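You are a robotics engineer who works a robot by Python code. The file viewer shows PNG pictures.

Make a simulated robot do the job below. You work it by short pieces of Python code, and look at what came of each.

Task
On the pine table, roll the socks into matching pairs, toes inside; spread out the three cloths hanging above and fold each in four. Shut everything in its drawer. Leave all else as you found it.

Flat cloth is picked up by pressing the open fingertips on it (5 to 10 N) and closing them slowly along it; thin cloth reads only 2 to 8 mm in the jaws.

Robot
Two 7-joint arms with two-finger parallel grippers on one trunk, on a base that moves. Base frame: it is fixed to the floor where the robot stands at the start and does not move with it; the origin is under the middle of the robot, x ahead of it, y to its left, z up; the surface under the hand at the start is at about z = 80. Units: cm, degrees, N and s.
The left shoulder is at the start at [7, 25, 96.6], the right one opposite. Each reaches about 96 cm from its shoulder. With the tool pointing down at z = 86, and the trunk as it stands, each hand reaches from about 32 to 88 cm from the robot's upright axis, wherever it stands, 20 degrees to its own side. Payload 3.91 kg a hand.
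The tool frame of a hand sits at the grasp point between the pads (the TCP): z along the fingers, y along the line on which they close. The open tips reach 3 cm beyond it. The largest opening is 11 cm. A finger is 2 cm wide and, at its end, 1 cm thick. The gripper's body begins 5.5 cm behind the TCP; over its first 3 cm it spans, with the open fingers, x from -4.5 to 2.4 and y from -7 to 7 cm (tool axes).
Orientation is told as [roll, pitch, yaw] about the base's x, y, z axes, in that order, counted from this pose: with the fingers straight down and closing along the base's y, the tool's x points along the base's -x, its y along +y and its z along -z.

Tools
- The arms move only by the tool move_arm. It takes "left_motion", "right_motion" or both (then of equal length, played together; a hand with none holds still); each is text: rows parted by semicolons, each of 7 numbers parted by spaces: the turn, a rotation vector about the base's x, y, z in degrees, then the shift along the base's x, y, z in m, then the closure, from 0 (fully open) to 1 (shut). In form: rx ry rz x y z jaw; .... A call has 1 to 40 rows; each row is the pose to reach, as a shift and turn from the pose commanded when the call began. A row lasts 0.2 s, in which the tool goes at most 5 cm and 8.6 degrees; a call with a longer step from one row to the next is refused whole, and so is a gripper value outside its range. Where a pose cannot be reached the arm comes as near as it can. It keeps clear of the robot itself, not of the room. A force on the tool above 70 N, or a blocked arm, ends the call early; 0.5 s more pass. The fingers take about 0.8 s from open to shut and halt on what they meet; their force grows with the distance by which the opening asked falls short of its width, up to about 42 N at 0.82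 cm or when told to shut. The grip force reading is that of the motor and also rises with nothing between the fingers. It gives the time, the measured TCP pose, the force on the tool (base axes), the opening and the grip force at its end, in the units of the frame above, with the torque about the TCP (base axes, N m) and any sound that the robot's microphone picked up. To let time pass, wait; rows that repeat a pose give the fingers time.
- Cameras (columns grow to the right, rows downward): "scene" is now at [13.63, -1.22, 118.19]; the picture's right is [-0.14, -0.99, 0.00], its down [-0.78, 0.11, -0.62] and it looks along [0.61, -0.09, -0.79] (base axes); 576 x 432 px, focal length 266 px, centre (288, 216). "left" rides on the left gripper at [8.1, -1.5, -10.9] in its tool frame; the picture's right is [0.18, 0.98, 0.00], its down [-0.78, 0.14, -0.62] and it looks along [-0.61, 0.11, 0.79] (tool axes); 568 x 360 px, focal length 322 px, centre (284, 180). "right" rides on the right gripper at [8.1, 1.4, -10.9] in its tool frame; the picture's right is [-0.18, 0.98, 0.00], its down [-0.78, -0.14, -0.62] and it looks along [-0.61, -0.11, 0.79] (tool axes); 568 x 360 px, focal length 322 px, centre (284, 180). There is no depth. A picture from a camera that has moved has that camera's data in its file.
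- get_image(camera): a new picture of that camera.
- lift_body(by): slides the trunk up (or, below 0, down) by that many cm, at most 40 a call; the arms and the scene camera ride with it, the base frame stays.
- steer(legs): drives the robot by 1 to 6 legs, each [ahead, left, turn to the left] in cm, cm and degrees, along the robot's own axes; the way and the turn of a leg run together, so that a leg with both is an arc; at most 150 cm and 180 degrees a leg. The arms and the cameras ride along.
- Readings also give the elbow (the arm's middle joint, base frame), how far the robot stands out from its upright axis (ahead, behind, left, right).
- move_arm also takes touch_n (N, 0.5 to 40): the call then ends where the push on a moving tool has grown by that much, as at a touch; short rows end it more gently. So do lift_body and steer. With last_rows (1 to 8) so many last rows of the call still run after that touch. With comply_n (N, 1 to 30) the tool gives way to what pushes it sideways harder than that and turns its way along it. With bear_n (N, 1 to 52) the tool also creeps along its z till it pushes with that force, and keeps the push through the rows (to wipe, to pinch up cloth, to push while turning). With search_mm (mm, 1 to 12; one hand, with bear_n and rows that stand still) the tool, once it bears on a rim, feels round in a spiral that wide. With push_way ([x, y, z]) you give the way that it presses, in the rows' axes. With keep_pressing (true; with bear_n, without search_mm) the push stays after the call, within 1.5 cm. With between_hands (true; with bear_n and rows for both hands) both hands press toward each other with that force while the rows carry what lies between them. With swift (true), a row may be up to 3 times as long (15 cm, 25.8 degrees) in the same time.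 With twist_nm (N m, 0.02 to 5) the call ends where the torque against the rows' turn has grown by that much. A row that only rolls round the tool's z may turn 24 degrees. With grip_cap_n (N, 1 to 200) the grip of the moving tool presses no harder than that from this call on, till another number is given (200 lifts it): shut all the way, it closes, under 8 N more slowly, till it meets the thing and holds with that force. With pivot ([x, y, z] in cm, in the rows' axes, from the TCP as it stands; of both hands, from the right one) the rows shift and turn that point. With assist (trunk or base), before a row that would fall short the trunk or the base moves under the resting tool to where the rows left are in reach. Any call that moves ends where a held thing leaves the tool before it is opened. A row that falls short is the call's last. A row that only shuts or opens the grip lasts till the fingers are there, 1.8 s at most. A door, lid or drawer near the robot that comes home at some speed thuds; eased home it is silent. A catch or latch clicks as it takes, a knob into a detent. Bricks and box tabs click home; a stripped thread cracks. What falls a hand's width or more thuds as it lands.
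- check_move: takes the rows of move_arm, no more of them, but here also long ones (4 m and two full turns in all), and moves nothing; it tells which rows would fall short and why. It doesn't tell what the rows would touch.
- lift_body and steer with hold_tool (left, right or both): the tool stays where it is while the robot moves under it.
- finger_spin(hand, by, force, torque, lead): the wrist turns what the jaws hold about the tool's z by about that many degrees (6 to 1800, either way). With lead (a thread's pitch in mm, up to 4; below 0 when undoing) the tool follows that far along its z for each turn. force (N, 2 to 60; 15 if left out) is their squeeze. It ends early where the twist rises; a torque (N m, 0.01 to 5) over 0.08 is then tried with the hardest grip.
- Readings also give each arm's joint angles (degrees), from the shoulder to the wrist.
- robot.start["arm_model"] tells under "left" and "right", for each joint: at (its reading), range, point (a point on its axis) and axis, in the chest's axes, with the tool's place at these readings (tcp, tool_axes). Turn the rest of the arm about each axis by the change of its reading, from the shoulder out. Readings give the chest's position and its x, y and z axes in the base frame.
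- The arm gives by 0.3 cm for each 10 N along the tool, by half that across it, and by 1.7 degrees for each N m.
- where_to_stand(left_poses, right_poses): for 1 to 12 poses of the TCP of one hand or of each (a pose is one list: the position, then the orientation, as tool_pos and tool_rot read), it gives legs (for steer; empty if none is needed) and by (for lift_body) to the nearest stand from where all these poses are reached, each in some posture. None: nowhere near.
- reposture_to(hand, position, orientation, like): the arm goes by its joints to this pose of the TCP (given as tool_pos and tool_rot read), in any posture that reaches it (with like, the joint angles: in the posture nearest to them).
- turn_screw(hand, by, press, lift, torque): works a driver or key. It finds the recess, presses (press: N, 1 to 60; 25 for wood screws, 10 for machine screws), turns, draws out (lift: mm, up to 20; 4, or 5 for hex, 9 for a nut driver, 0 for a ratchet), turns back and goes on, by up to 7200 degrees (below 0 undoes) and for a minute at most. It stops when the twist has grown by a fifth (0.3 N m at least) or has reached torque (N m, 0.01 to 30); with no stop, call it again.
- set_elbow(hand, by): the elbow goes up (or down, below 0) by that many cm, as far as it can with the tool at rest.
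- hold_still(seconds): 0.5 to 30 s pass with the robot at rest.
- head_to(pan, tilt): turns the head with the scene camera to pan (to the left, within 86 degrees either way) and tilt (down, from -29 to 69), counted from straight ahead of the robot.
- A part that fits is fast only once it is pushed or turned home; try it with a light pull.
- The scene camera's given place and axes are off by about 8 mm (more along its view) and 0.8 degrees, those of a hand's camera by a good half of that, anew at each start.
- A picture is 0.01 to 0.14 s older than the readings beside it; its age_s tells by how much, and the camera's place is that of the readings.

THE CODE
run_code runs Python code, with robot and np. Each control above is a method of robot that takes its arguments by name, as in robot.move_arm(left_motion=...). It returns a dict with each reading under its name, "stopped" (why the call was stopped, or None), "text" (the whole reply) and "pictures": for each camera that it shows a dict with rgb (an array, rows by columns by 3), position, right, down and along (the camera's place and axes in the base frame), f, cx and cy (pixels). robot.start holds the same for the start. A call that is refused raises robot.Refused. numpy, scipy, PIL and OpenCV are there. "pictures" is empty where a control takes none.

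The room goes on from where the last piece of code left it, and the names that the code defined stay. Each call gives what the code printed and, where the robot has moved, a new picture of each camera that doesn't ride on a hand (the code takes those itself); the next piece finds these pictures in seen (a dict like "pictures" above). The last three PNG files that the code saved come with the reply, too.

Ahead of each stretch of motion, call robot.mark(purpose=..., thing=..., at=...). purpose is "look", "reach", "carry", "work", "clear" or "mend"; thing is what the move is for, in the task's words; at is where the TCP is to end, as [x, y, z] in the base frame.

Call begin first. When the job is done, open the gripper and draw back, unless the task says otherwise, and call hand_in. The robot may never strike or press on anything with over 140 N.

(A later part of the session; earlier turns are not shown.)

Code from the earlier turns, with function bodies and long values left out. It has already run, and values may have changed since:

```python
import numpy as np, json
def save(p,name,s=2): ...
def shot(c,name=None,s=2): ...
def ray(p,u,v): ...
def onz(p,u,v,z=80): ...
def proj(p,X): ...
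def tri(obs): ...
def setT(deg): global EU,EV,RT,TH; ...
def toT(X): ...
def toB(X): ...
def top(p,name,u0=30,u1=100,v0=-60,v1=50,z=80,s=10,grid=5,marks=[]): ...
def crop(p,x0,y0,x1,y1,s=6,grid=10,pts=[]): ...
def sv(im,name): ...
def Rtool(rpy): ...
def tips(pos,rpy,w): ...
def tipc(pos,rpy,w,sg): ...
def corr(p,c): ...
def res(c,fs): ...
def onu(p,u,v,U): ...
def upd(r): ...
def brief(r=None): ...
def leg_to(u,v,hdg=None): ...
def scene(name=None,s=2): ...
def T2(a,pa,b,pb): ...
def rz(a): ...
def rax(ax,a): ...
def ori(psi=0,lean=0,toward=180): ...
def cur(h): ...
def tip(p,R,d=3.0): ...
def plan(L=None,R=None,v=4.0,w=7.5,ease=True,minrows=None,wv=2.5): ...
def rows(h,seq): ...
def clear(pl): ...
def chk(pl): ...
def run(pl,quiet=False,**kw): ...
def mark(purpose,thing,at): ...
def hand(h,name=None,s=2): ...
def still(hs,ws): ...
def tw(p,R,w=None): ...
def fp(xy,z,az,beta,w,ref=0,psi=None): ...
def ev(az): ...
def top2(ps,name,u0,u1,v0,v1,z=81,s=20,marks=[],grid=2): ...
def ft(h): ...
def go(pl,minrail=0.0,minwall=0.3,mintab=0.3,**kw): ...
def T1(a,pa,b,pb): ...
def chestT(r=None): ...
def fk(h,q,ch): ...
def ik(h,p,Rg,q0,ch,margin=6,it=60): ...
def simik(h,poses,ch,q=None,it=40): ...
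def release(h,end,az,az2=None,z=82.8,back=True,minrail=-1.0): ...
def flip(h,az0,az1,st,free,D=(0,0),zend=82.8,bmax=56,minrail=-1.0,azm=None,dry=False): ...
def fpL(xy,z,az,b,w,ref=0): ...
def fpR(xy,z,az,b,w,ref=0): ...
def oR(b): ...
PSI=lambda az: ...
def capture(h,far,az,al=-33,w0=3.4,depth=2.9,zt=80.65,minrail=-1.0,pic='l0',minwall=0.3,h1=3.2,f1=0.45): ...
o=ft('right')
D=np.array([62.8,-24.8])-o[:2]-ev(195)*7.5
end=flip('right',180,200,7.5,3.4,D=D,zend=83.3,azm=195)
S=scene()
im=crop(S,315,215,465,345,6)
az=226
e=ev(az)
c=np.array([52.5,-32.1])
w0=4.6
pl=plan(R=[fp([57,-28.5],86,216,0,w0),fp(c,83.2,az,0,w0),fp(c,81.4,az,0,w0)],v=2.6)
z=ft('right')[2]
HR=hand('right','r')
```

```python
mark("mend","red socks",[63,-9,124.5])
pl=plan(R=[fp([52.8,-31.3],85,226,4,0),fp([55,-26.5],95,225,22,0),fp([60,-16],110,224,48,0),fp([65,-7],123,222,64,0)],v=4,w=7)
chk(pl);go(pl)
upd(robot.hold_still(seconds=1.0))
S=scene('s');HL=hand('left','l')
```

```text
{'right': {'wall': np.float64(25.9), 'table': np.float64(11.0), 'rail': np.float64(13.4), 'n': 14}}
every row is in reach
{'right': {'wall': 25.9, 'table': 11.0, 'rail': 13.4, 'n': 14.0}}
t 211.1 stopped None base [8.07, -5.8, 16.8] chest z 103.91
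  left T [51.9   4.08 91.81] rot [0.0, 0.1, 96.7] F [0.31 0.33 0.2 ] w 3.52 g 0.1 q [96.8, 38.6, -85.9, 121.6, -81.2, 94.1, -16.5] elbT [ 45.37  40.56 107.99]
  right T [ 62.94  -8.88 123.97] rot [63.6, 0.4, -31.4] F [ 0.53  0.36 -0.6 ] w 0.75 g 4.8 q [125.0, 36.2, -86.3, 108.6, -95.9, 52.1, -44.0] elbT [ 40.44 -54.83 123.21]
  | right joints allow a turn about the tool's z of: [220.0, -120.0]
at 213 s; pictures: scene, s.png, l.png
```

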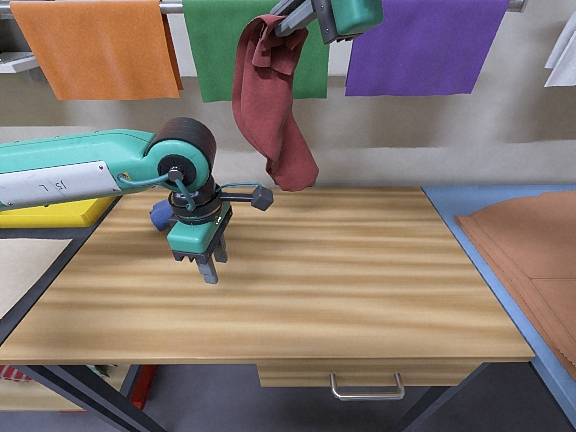

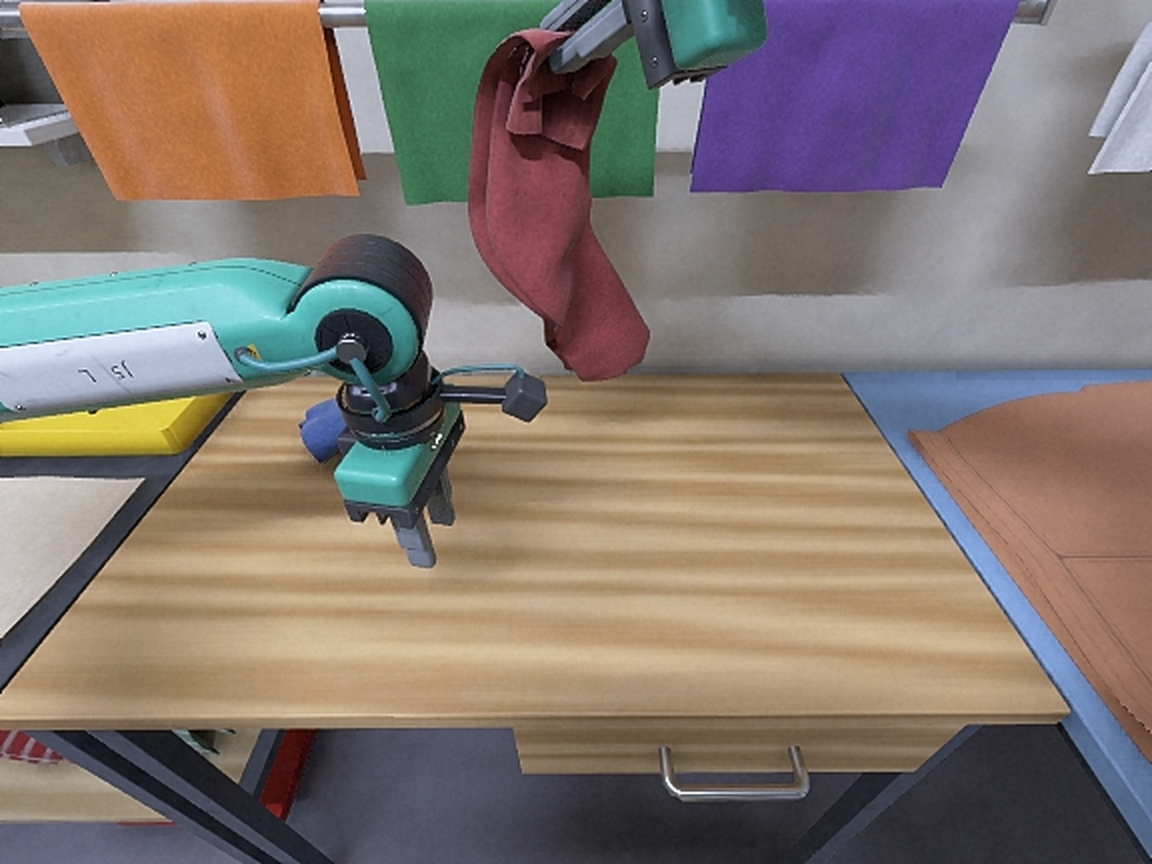

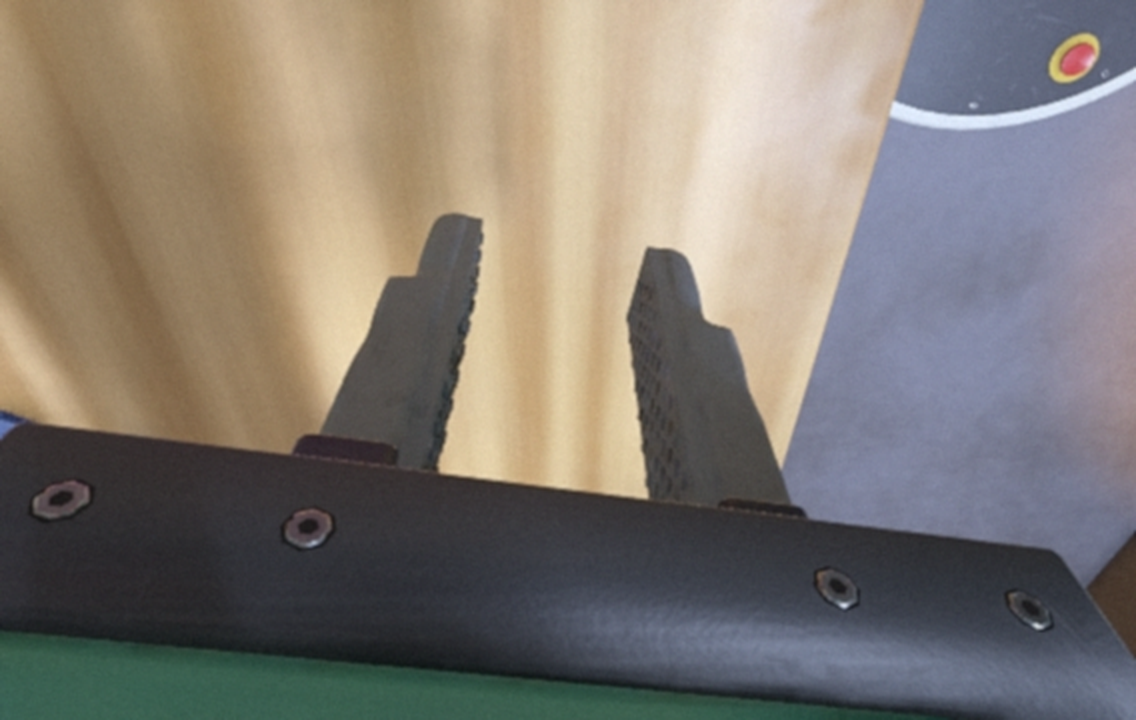

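```python
im=crop(S,220,90,340,205,8);sv((255*(im/255.)**0.7).astype('uint8'),'a')
for px in [(297,190),(324,170),(236,100),(275,170)]: print(px,[onu(S,*px,U) for U in (63,67)])
```

```text
(297, 190) [array([63.  , -9.95, 98.06]), array([ 67.  , -10.1 ,  95.34])]
(324, 170) [array([ 63.  , -14.59, 102.19]), array([ 67.  , -15.19,  99.88])]
(236, 100) [array([ 63.  ,  -0.88, 113.92]), array([ 67.  ,  -0.13, 112.77])]
(275, 170) [array([ 63.  ,  -6.08, 102.28]), array([67.  , -5.85, 99.98])]
at 213 s; pictures: a.png
```

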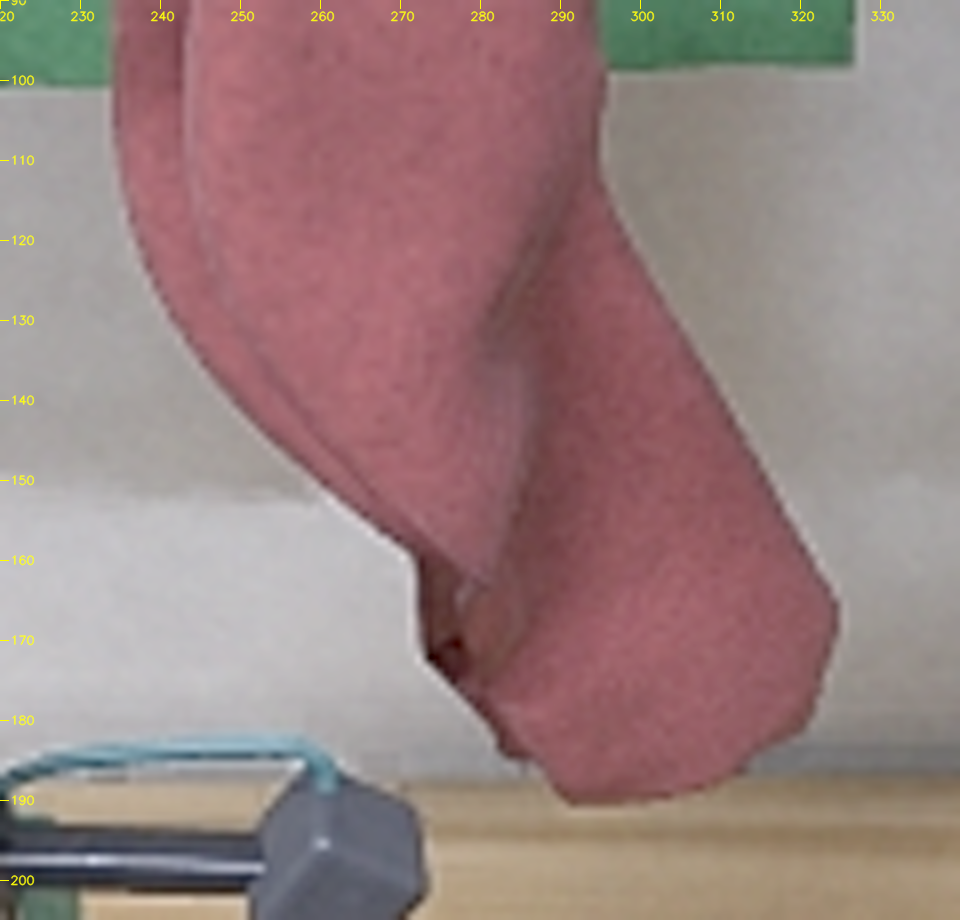

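```python
def onplane(p,u,v,p0,n):
    o,d=ray(p,u,v);o=toT(o);d=toT(d);n=np.asarray(n,float);return o+d*((np.asarray(p0)-o)@n)/(d@n)
n=[np.cos(np.radians(42)),np.sin(np.radians(42)),0]
for px in [(265,20),(235,105),(295,112),(250,140),(310,140),(272,158),(324,165),(297,190)]: print(px,onplane(S,*px,[66,-6,0],n))
Rc=ori(132,78,132)
mark("mend","red socks",[57,4,108])
pl=plan(L=[([51,7,97],ori(100,20,132),5),([52,9.5,104],ori(120,55,132),7.5),([56,5.5,107],Rc,8)]);chk(pl)
```

```text
(265, 20) [ 65.58  -5.53 123.11]
(235, 105) [ 61.44  -0.94 113.7 ]
(295, 112) [ 69.27  -9.64 110.03]
(250, 140) [ 62.71  -2.34 107.92]
(310, 140) [ 72.02 -12.68 103.7 ]
(272, 158) [ 65.55  -5.5  103.25]
(324, 165) [ 75.32 -16.35  96.35]
(297, 190) [ 69.78 -10.2   93.46]
{'left': {'wall': np.float64(31.4), 'table': np.float64(17.6), 'rail': np.float64(18.6), 'n': 14}}
every row is in reach
at 213 s; pictures: scene
```

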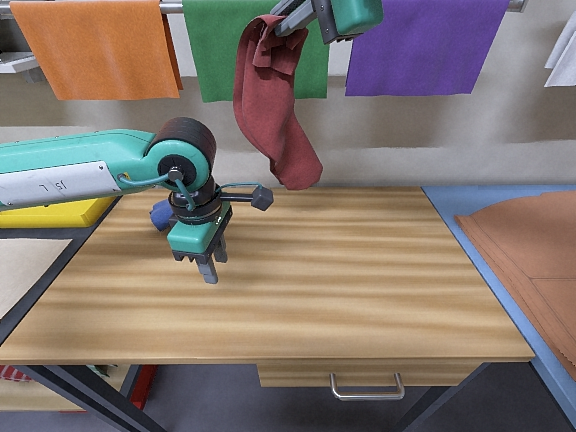

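```python
go(pl)
HL=hand('left','l');S=scene('s')
```

```text
{'left': {'wall': 31.4, 'table': 17.6, 'rail': 18.6, 'n': 14.0}}
t 218.7 stopped None base [8.07, -5.8, 16.8] chest z 104.0
  left T [ 55.97   5.43 106.93] rot [-0.7, 77.8, 147.6] F [1.02 2.72 1.  ] w 7.83 g 0.1 q [82.0, 66.3, -66.4, 138.6, -124.6, 35.1, 44.4] elbT [ 30.82  52.97 102.39]
  right T [ 62.95  -8.8  123.98] rot [63.6, 0.4, -31.4] F [0.38 0.93 0.1 ] w 0.75 g 5.0 q [124.9, 36.2, -86.3, 108.6, -96.0, 52.0, -44.0] elbT [ 40.45 -54.83 123.3 ]
  | left joints allow a turn about the tool's z of: [260.0, -180.0]
at 219 s; pictures: scene, l.png, s.png
```

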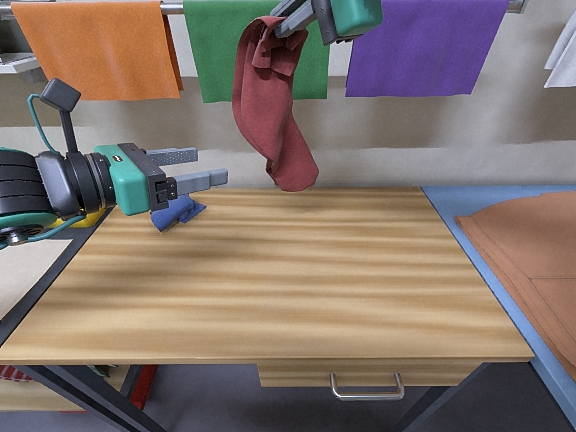

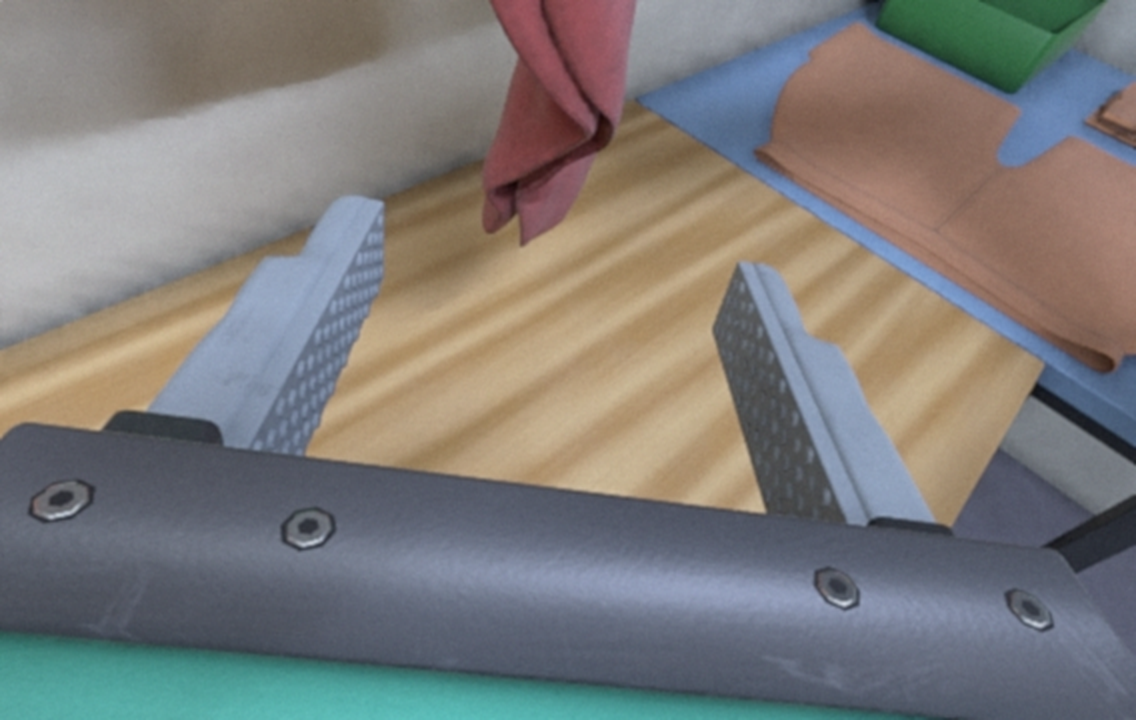

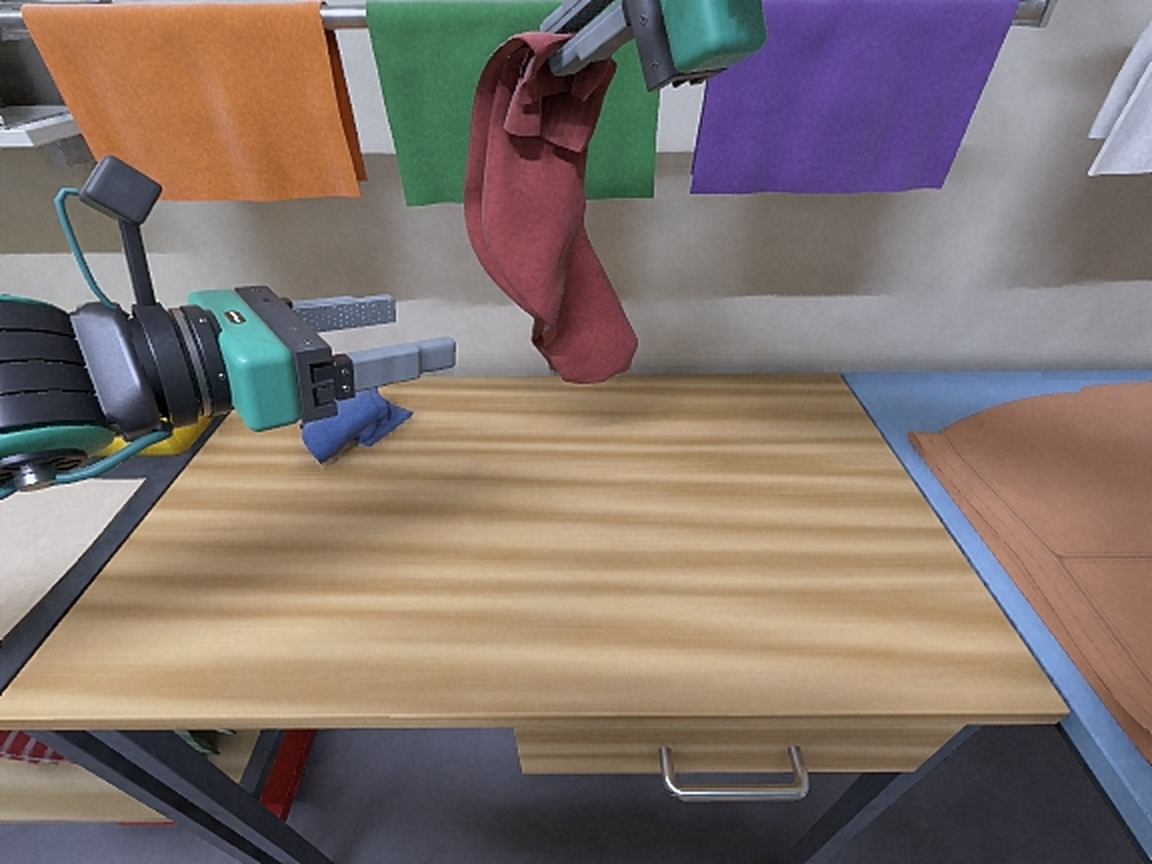

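```python
for n_,a,b in [('low',(523,245),(590,382)),('low2',(490,232),(560,376)),('low2b',(490,232),(630,365)),('kink',(605,125),(538,325)),('lowb',(523,245),(632,362))]:
    print(n_,*T2(HL,a,S,b))
im=crop(HL,215,0,345,135,8);sv((255*(im/255.)**0.7).astype('uint8'),'a')
im=crop(S,220,10,340,205,5);sv((255*(im/255.)**0.7).astype('uint8'),'b')
HR=hand('right','r')
```

```text
low [70.51 -9.59 92.36] [array([ 0.1, -3.3]), array([-0.7,  1.6])]
low2 [70.31 -6.6  94.05] [array([0. , 2.6]), array([ 0.5, -1.2])]
low2b [ 77.56 -14.    88.37] [array([  1.6, -13.9]), array([-3.7,  7. ])]
kink [ 63.49  -5.19 104.21] [array([0.1, 8.3]), array([ 0.8, -3.4])]
lowb [ 73.81 -13.51  90.72] [array([  2.8, -18.5]), array([-5.2,  9.2])]
at 219 s; pictures: a.png, b.png, r.png
```

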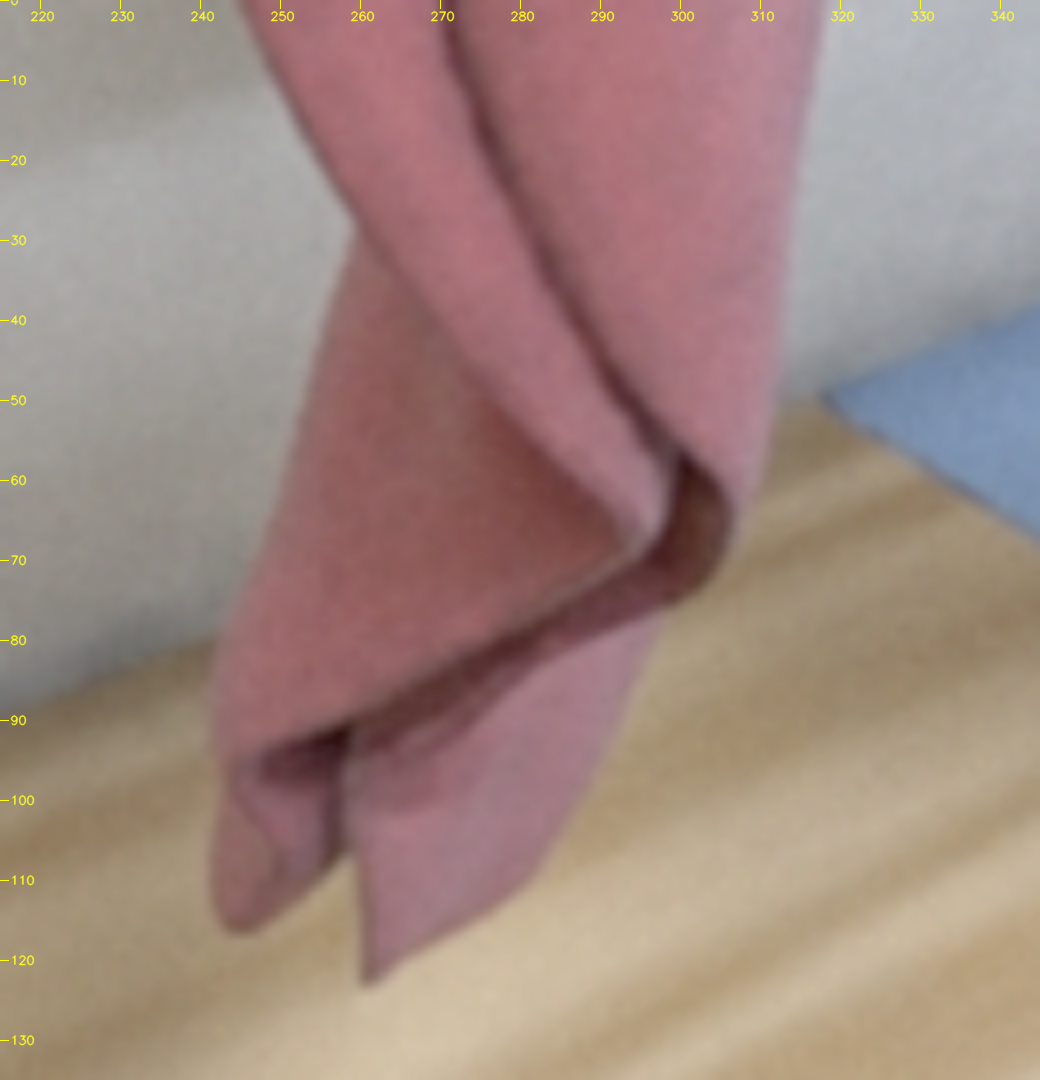

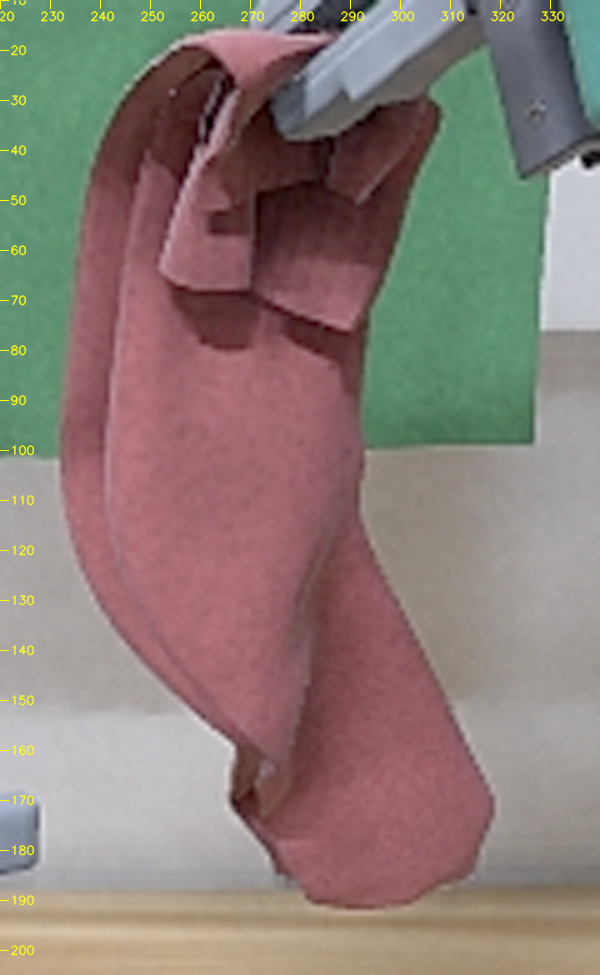

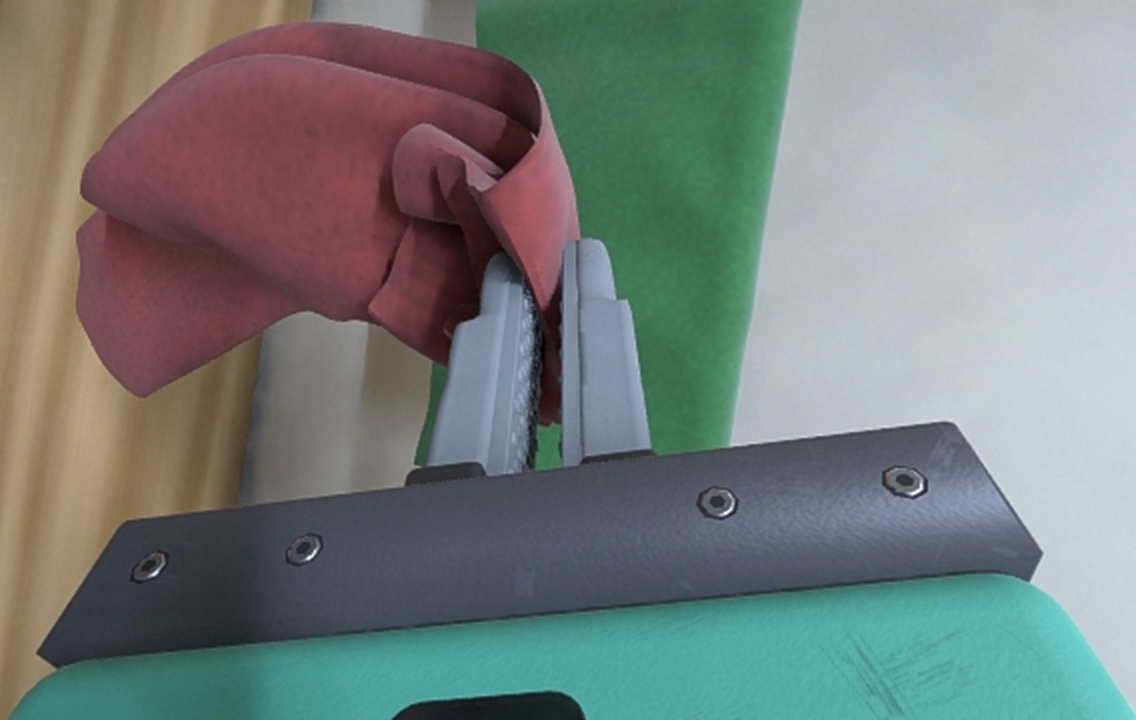

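```python
e=ev(222);p0=np.array([65.0,-7.0])
mark("mend","red socks",[42.5,-27.5,84.2])
pl=plan(R=[fp(p0-e*0.5,112,222,58,0),fp(p0+e*4,106,222,52,0),fp(p0+e*12,98.5,222,36,0),fp(p0+e*21,91,222,6,0),fp(p0+e*27.3,87,222,-22,0),fp(p0+e*28,82.2,222,-22,0),fp(p0+e*30.3,81.3,222,-8,0)],
        L=[([52,12,106],ori(125,60,132),6),([51,14,103],ori(118,45,132),5),([50,16,100],ori(105,25,132),4),([50,17,97],ori(90,8,132),4),([50,17,96],ori(80),4),(None,None),(None,None)],v=2.6,w=7)
chk(pl);go(pl)
HR=hand('right','r');S=scene('s');top(S,'t',34,84,-45,10,z=80.5,s=16);
```

```text
{'left': {'wall': np.float64(32.8), 'table': np.float64(21.2), 'rail': np.float64(19.2), 'n': 24}, 'right': {'wall': np.float64(24.8), 'table': np.float64(7.7), 'rail': np.float64(10.8), 'n': 24}}
every row is in reach
{'left': {'wall': 32.8, 'table': 21.2, 'rail': 19.2, 'n': 24.0}, 'right': {'wall': 24.8, 'table': 7.7, 'rail': 10.8, 'n': 24.0}}
t 224.0 stopped None base [8.07, -5.79, 16.8] chest z 103.96
  left T [50.02 17.02 95.99] rot [-0.2, 0.0, 96.7] F [ 0.62  0.34 -0.1 ] w 4.05 g 0.0 q [97.2, 58.6, -78.6, 126.7, -76.6, 101.5, -30.2] elbT [ 35.35  50.26 107.21]
  right T [ 42.81 -27.05  84.4 ] rot [-8.1, 0.0, -31.1] F [1.02 0.63 2.  ] w 0.5 g 41.9 q [111.6, 46.5, -114.9, 136.7, -80.5, 79.2, -47.1] elbT [ 40.29 -60.62 113.79]
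  | left joints allow a turn about the tool's z of: [140.0, -200.0] | right joints allow a turn about the tool's z of: [230.0, -120.0]
at 224 s; pictures: scene, r.png, s.png, t.png
```

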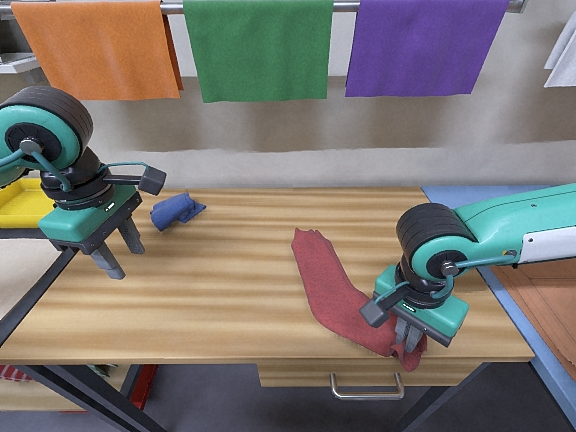

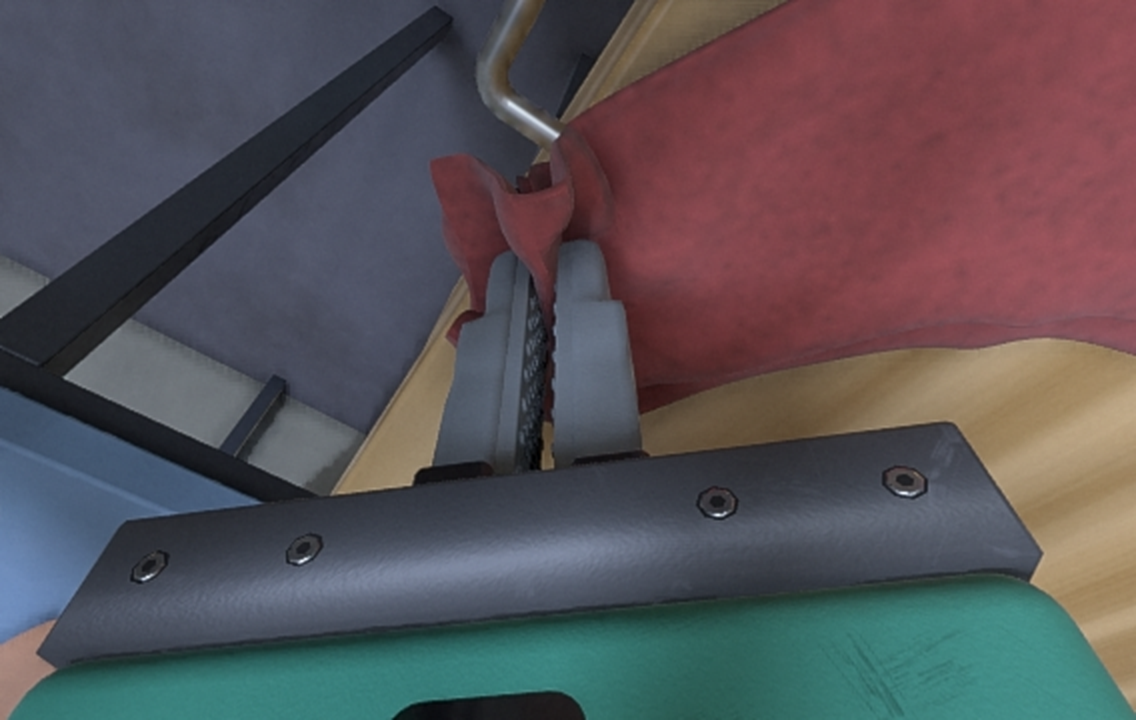

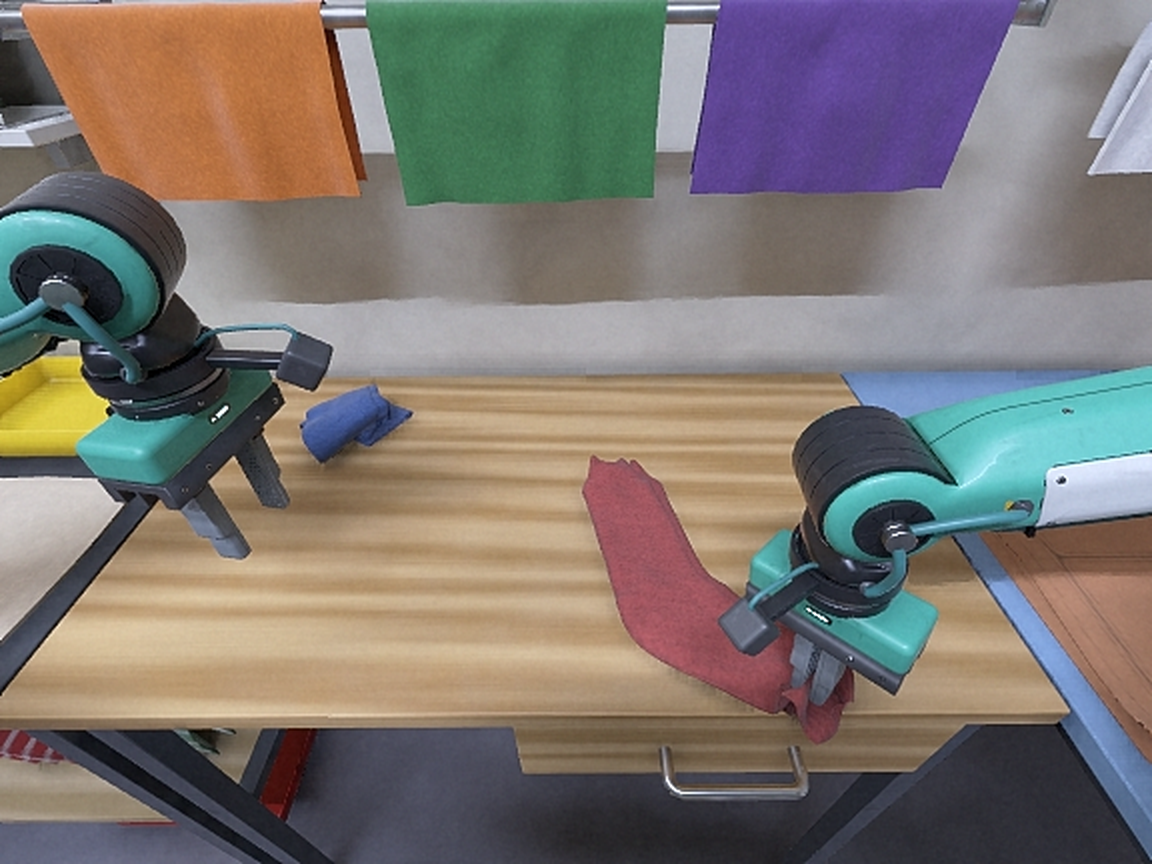

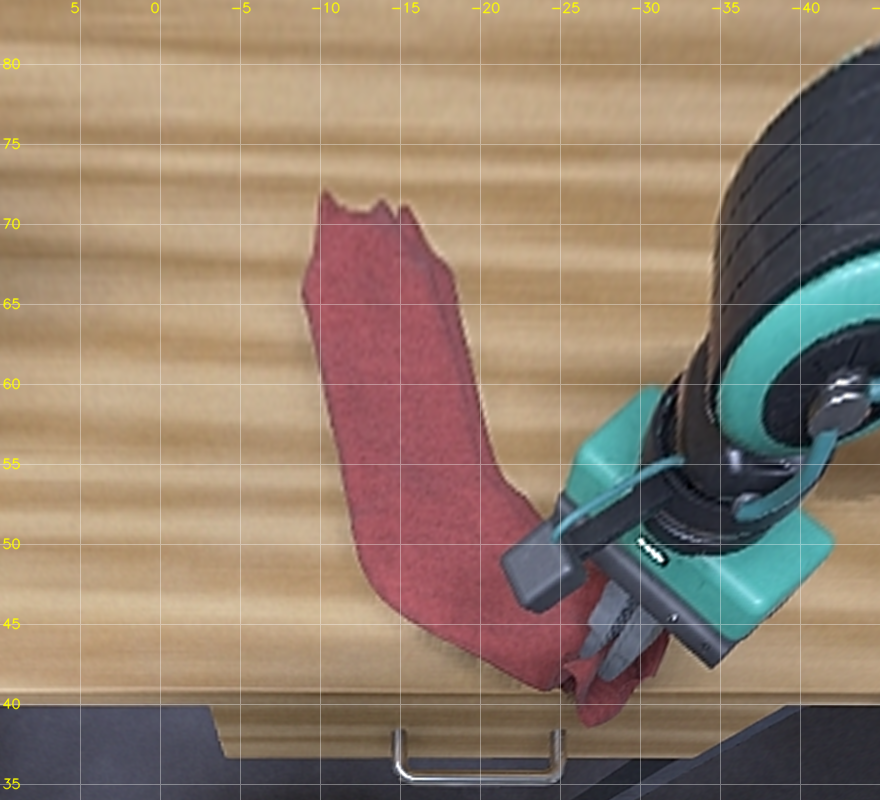

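```python
import inspect
brief()
p=scene('s1.png')
ph=hand('right','h1.png')
top(p,'t1.png',35,92,-50,42,80.4,10)
```

```text
t 224.0 stopped None base [8.07, -5.79, 16.8] chest z 103.96
  left T [50.02 17.02 95.99] rot [-0.2, 0.0, 96.7] F [ 0.62  0.34 -0.1 ] w 4.05 g 0.0 q [97.2, 58.6, -78.6, 126.7, -76.6, 101.5, -30.2] elbT [ 35.35  50.26 107.21]
  right T [ 42.81 -27.05  84.4 ] rot [-8.1, 0.0, -31.1] F [1.02 0.63 2.  ] w 0.5 g 41.9 q [111.6, 46.5, -114.9, 136.7, -80.5, 79.2, -47.1] elbT [ 40.29 -60.62 113.79]
  | left joints allow a turn about the tool's z of: [140.0, -200.0] | right joints allow a turn about the tool's z of: [230.0, -120.0]
at 224 s; pictures: s1.png.png, h1.png.png, t1.png.png
```

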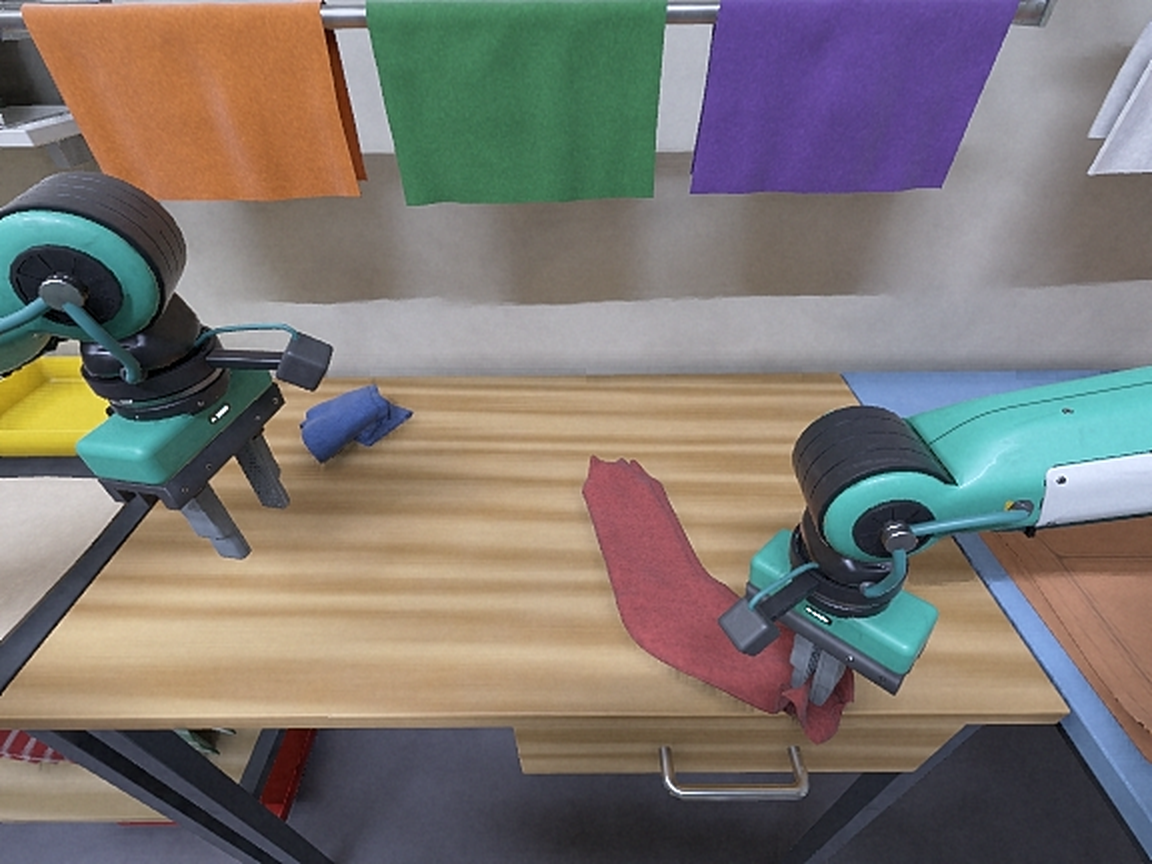

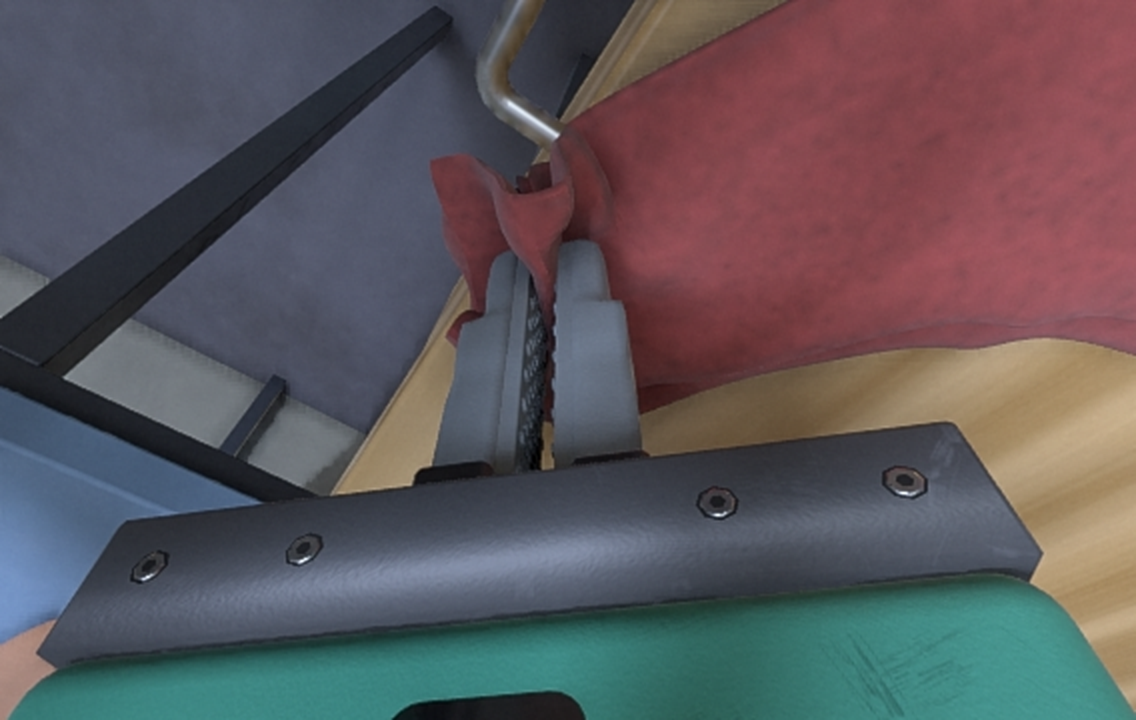

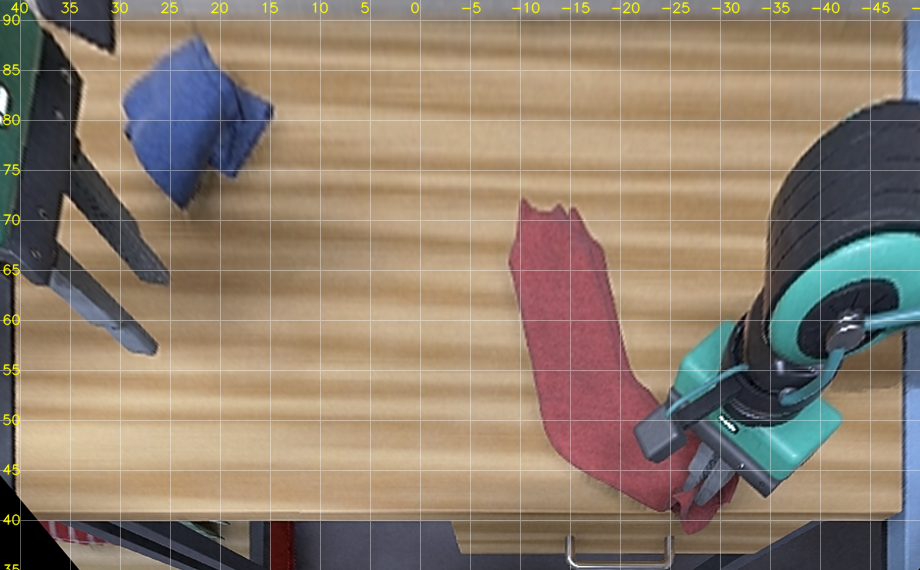

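```python
o=ft('right');print(o,PSI(191),PSI(222))
e=ev(222);e2=ev(191)
toe=np.array([70.8,-12.7])
near=toe+e2*4.6
W=[fp(o[:2]-e*0.3,o[2]-0.1,222,-8,2.6,-1),fp(o[:2]-e*0.3,o[2]+1.6,222,-8,3.4,-1),fp(o[:2]-e*1.5,o[2]+5,220,-8,3.8,-1),fp((58,-18),88,205,-6,3.8,0),fp(near,84.2,191,-4,3.8,1)]
pl=plan(R=W,v=4,wv=1.5);chk(pl)
mark('reach','red socks toes',pl['right'][-1][0])
go(pl,minrail=-1)
p=scene('s1');ph=hand('right','h1');top2([p],'t1',35,80,-40,0,80.6,20)
```

```text
[ 42.5  -27.34  81.43] -79 -48
{'right': {'wall': np.float64(13.9), 'table': np.float64(8.9), 'rail': np.float64(2.7), 'n': 12}}
every row is in reach
{'right': {'wall': 13.9, 'table': 8.9, 'rail': 2.7, 'n': 12.0}}
t 227.4 stopped None base [8.07, -5.8, 16.8] chest z 103.97
  left T [50.01 17.03 96.03] rot [-0.2, 0.1, 96.7] F [ 0.41 -0.02  0.3 ] w 4.05 g 0.0 q [97.3, 58.6, -78.5, 126.9, -76.5, 101.5, -30.0] elbT [ 35.35  50.27 107.3 ]
  right T [ 68.33 -13.24  86.96] rot [-3.8, -0.3, -62.3] F [ 0.51 -0.05  0.1 ] w 3.8 g 0.0 q [106.5, 18.6, -111.0, 85.0, -70.0, 79.0, -40.1] elbT [ 50.22 -43.79 114.3 ]
  | right joints allow a turn about the tool's z of: [230.0, -130.0]
at 227 s; pictures: scene, s1.png, h1.png, t1.png
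```

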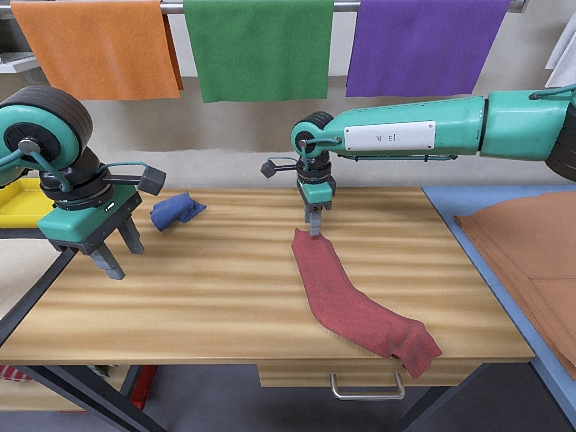

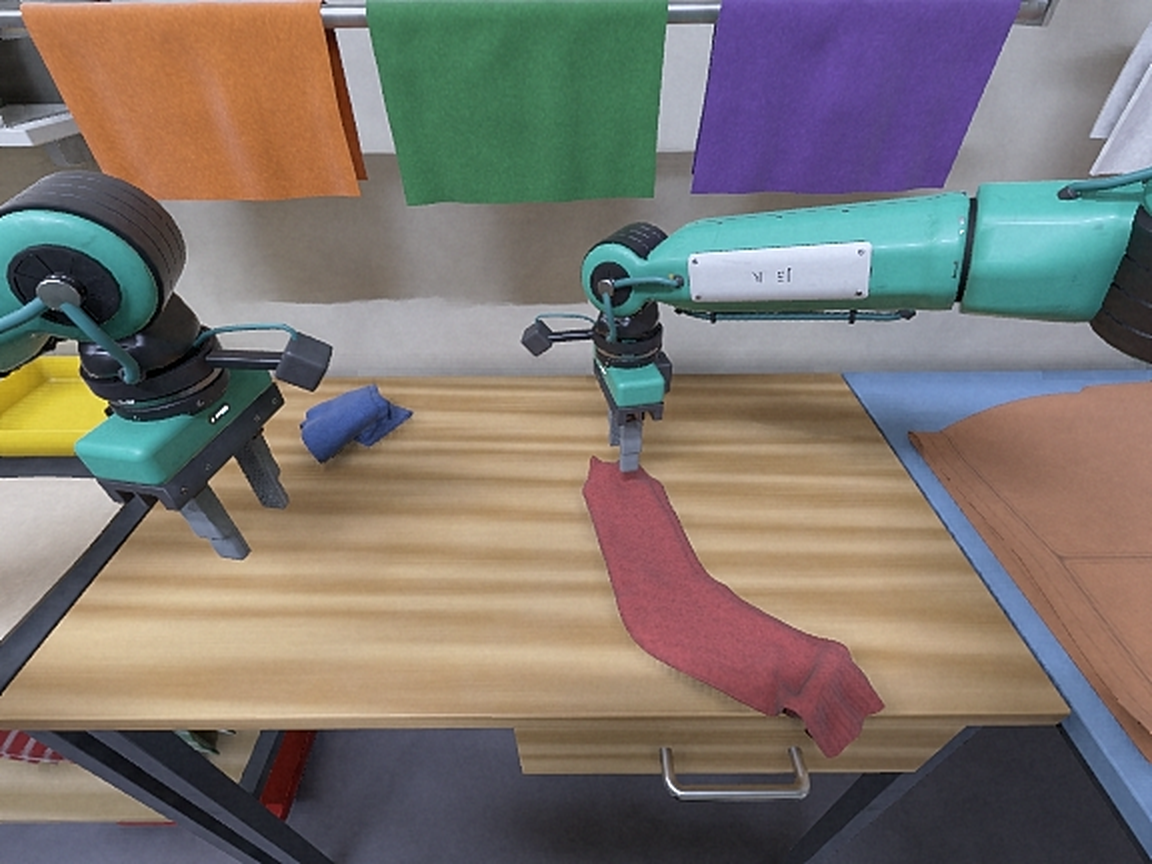

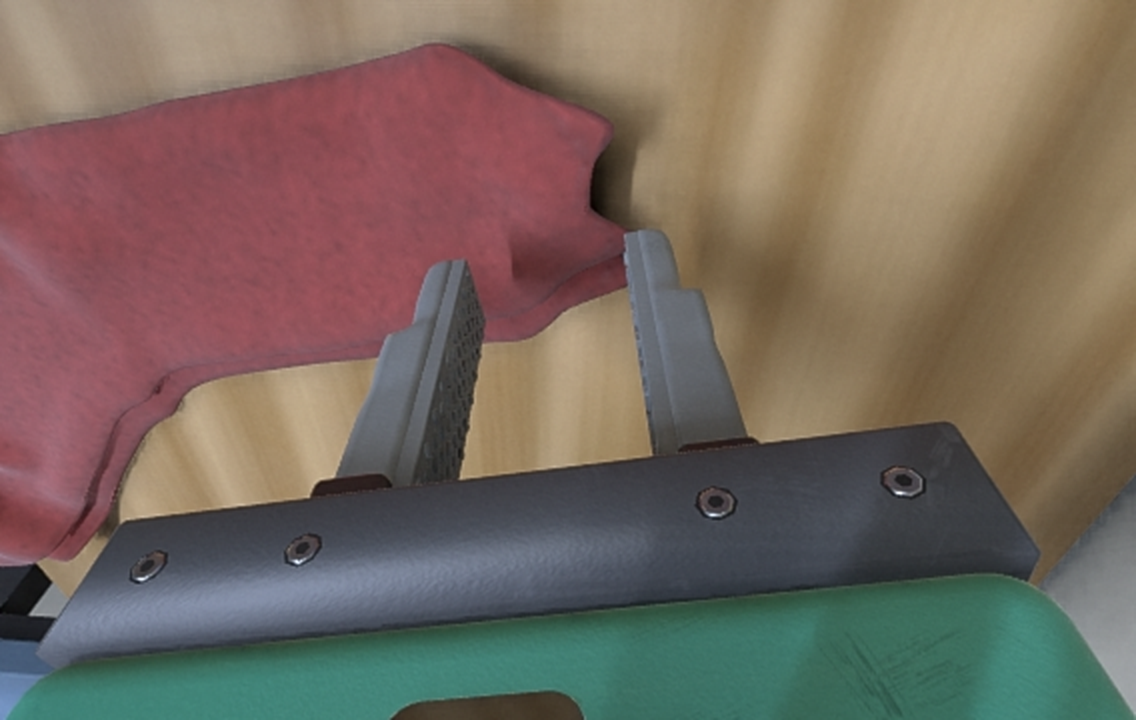

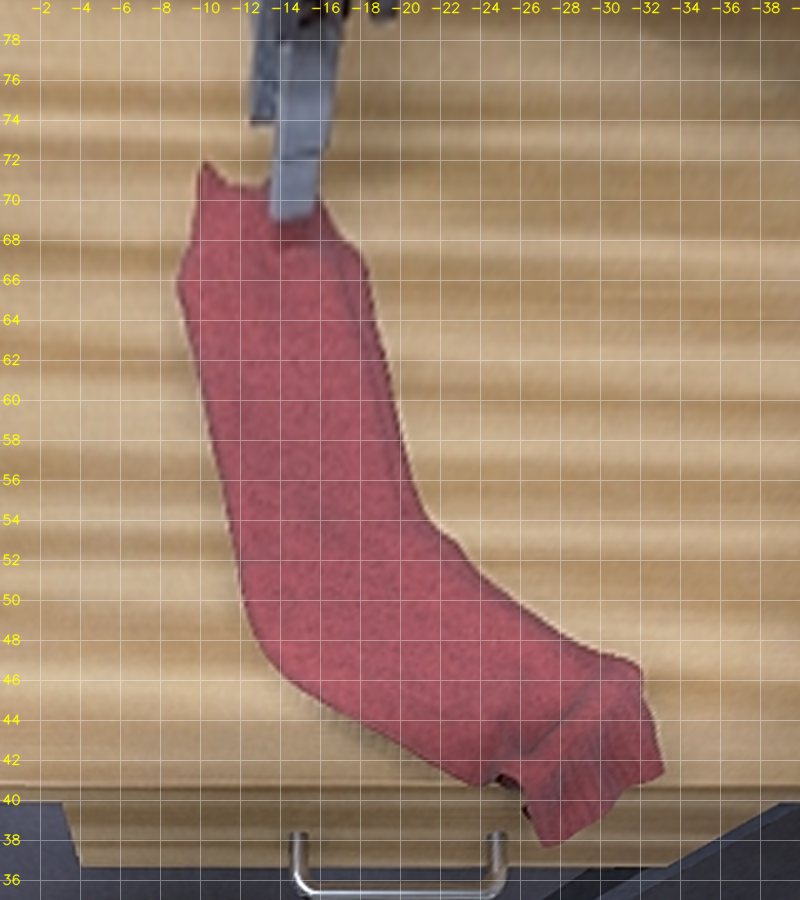

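```python
im=top2([ph],'t2',58,78,-24,-4,80.9,40)
print(ft('right'))
for q in [(612,128),(590,190),(628,235),(626,285),(435,45),(528,340)]:
    print(q,np.round(toT(onz(ph,q[0]/2,q[1]/2,81.0)),2))
```

```text
[ 68.13 -13.3   83.97]
(612, 128) [ 69.05 -10.72  81.  ]
(590, 190) [ 68.54 -12.43  81.  ]
(628, 235) [ 69.68 -13.75  81.  ]
(626, 285) [ 69.73 -15.44  81.  ]
(435, 45) [64.66 -8.87 81.  ]
(528, 340) [ 66.69 -17.72  81.  ]
at 227 s; pictures: t2.png
```

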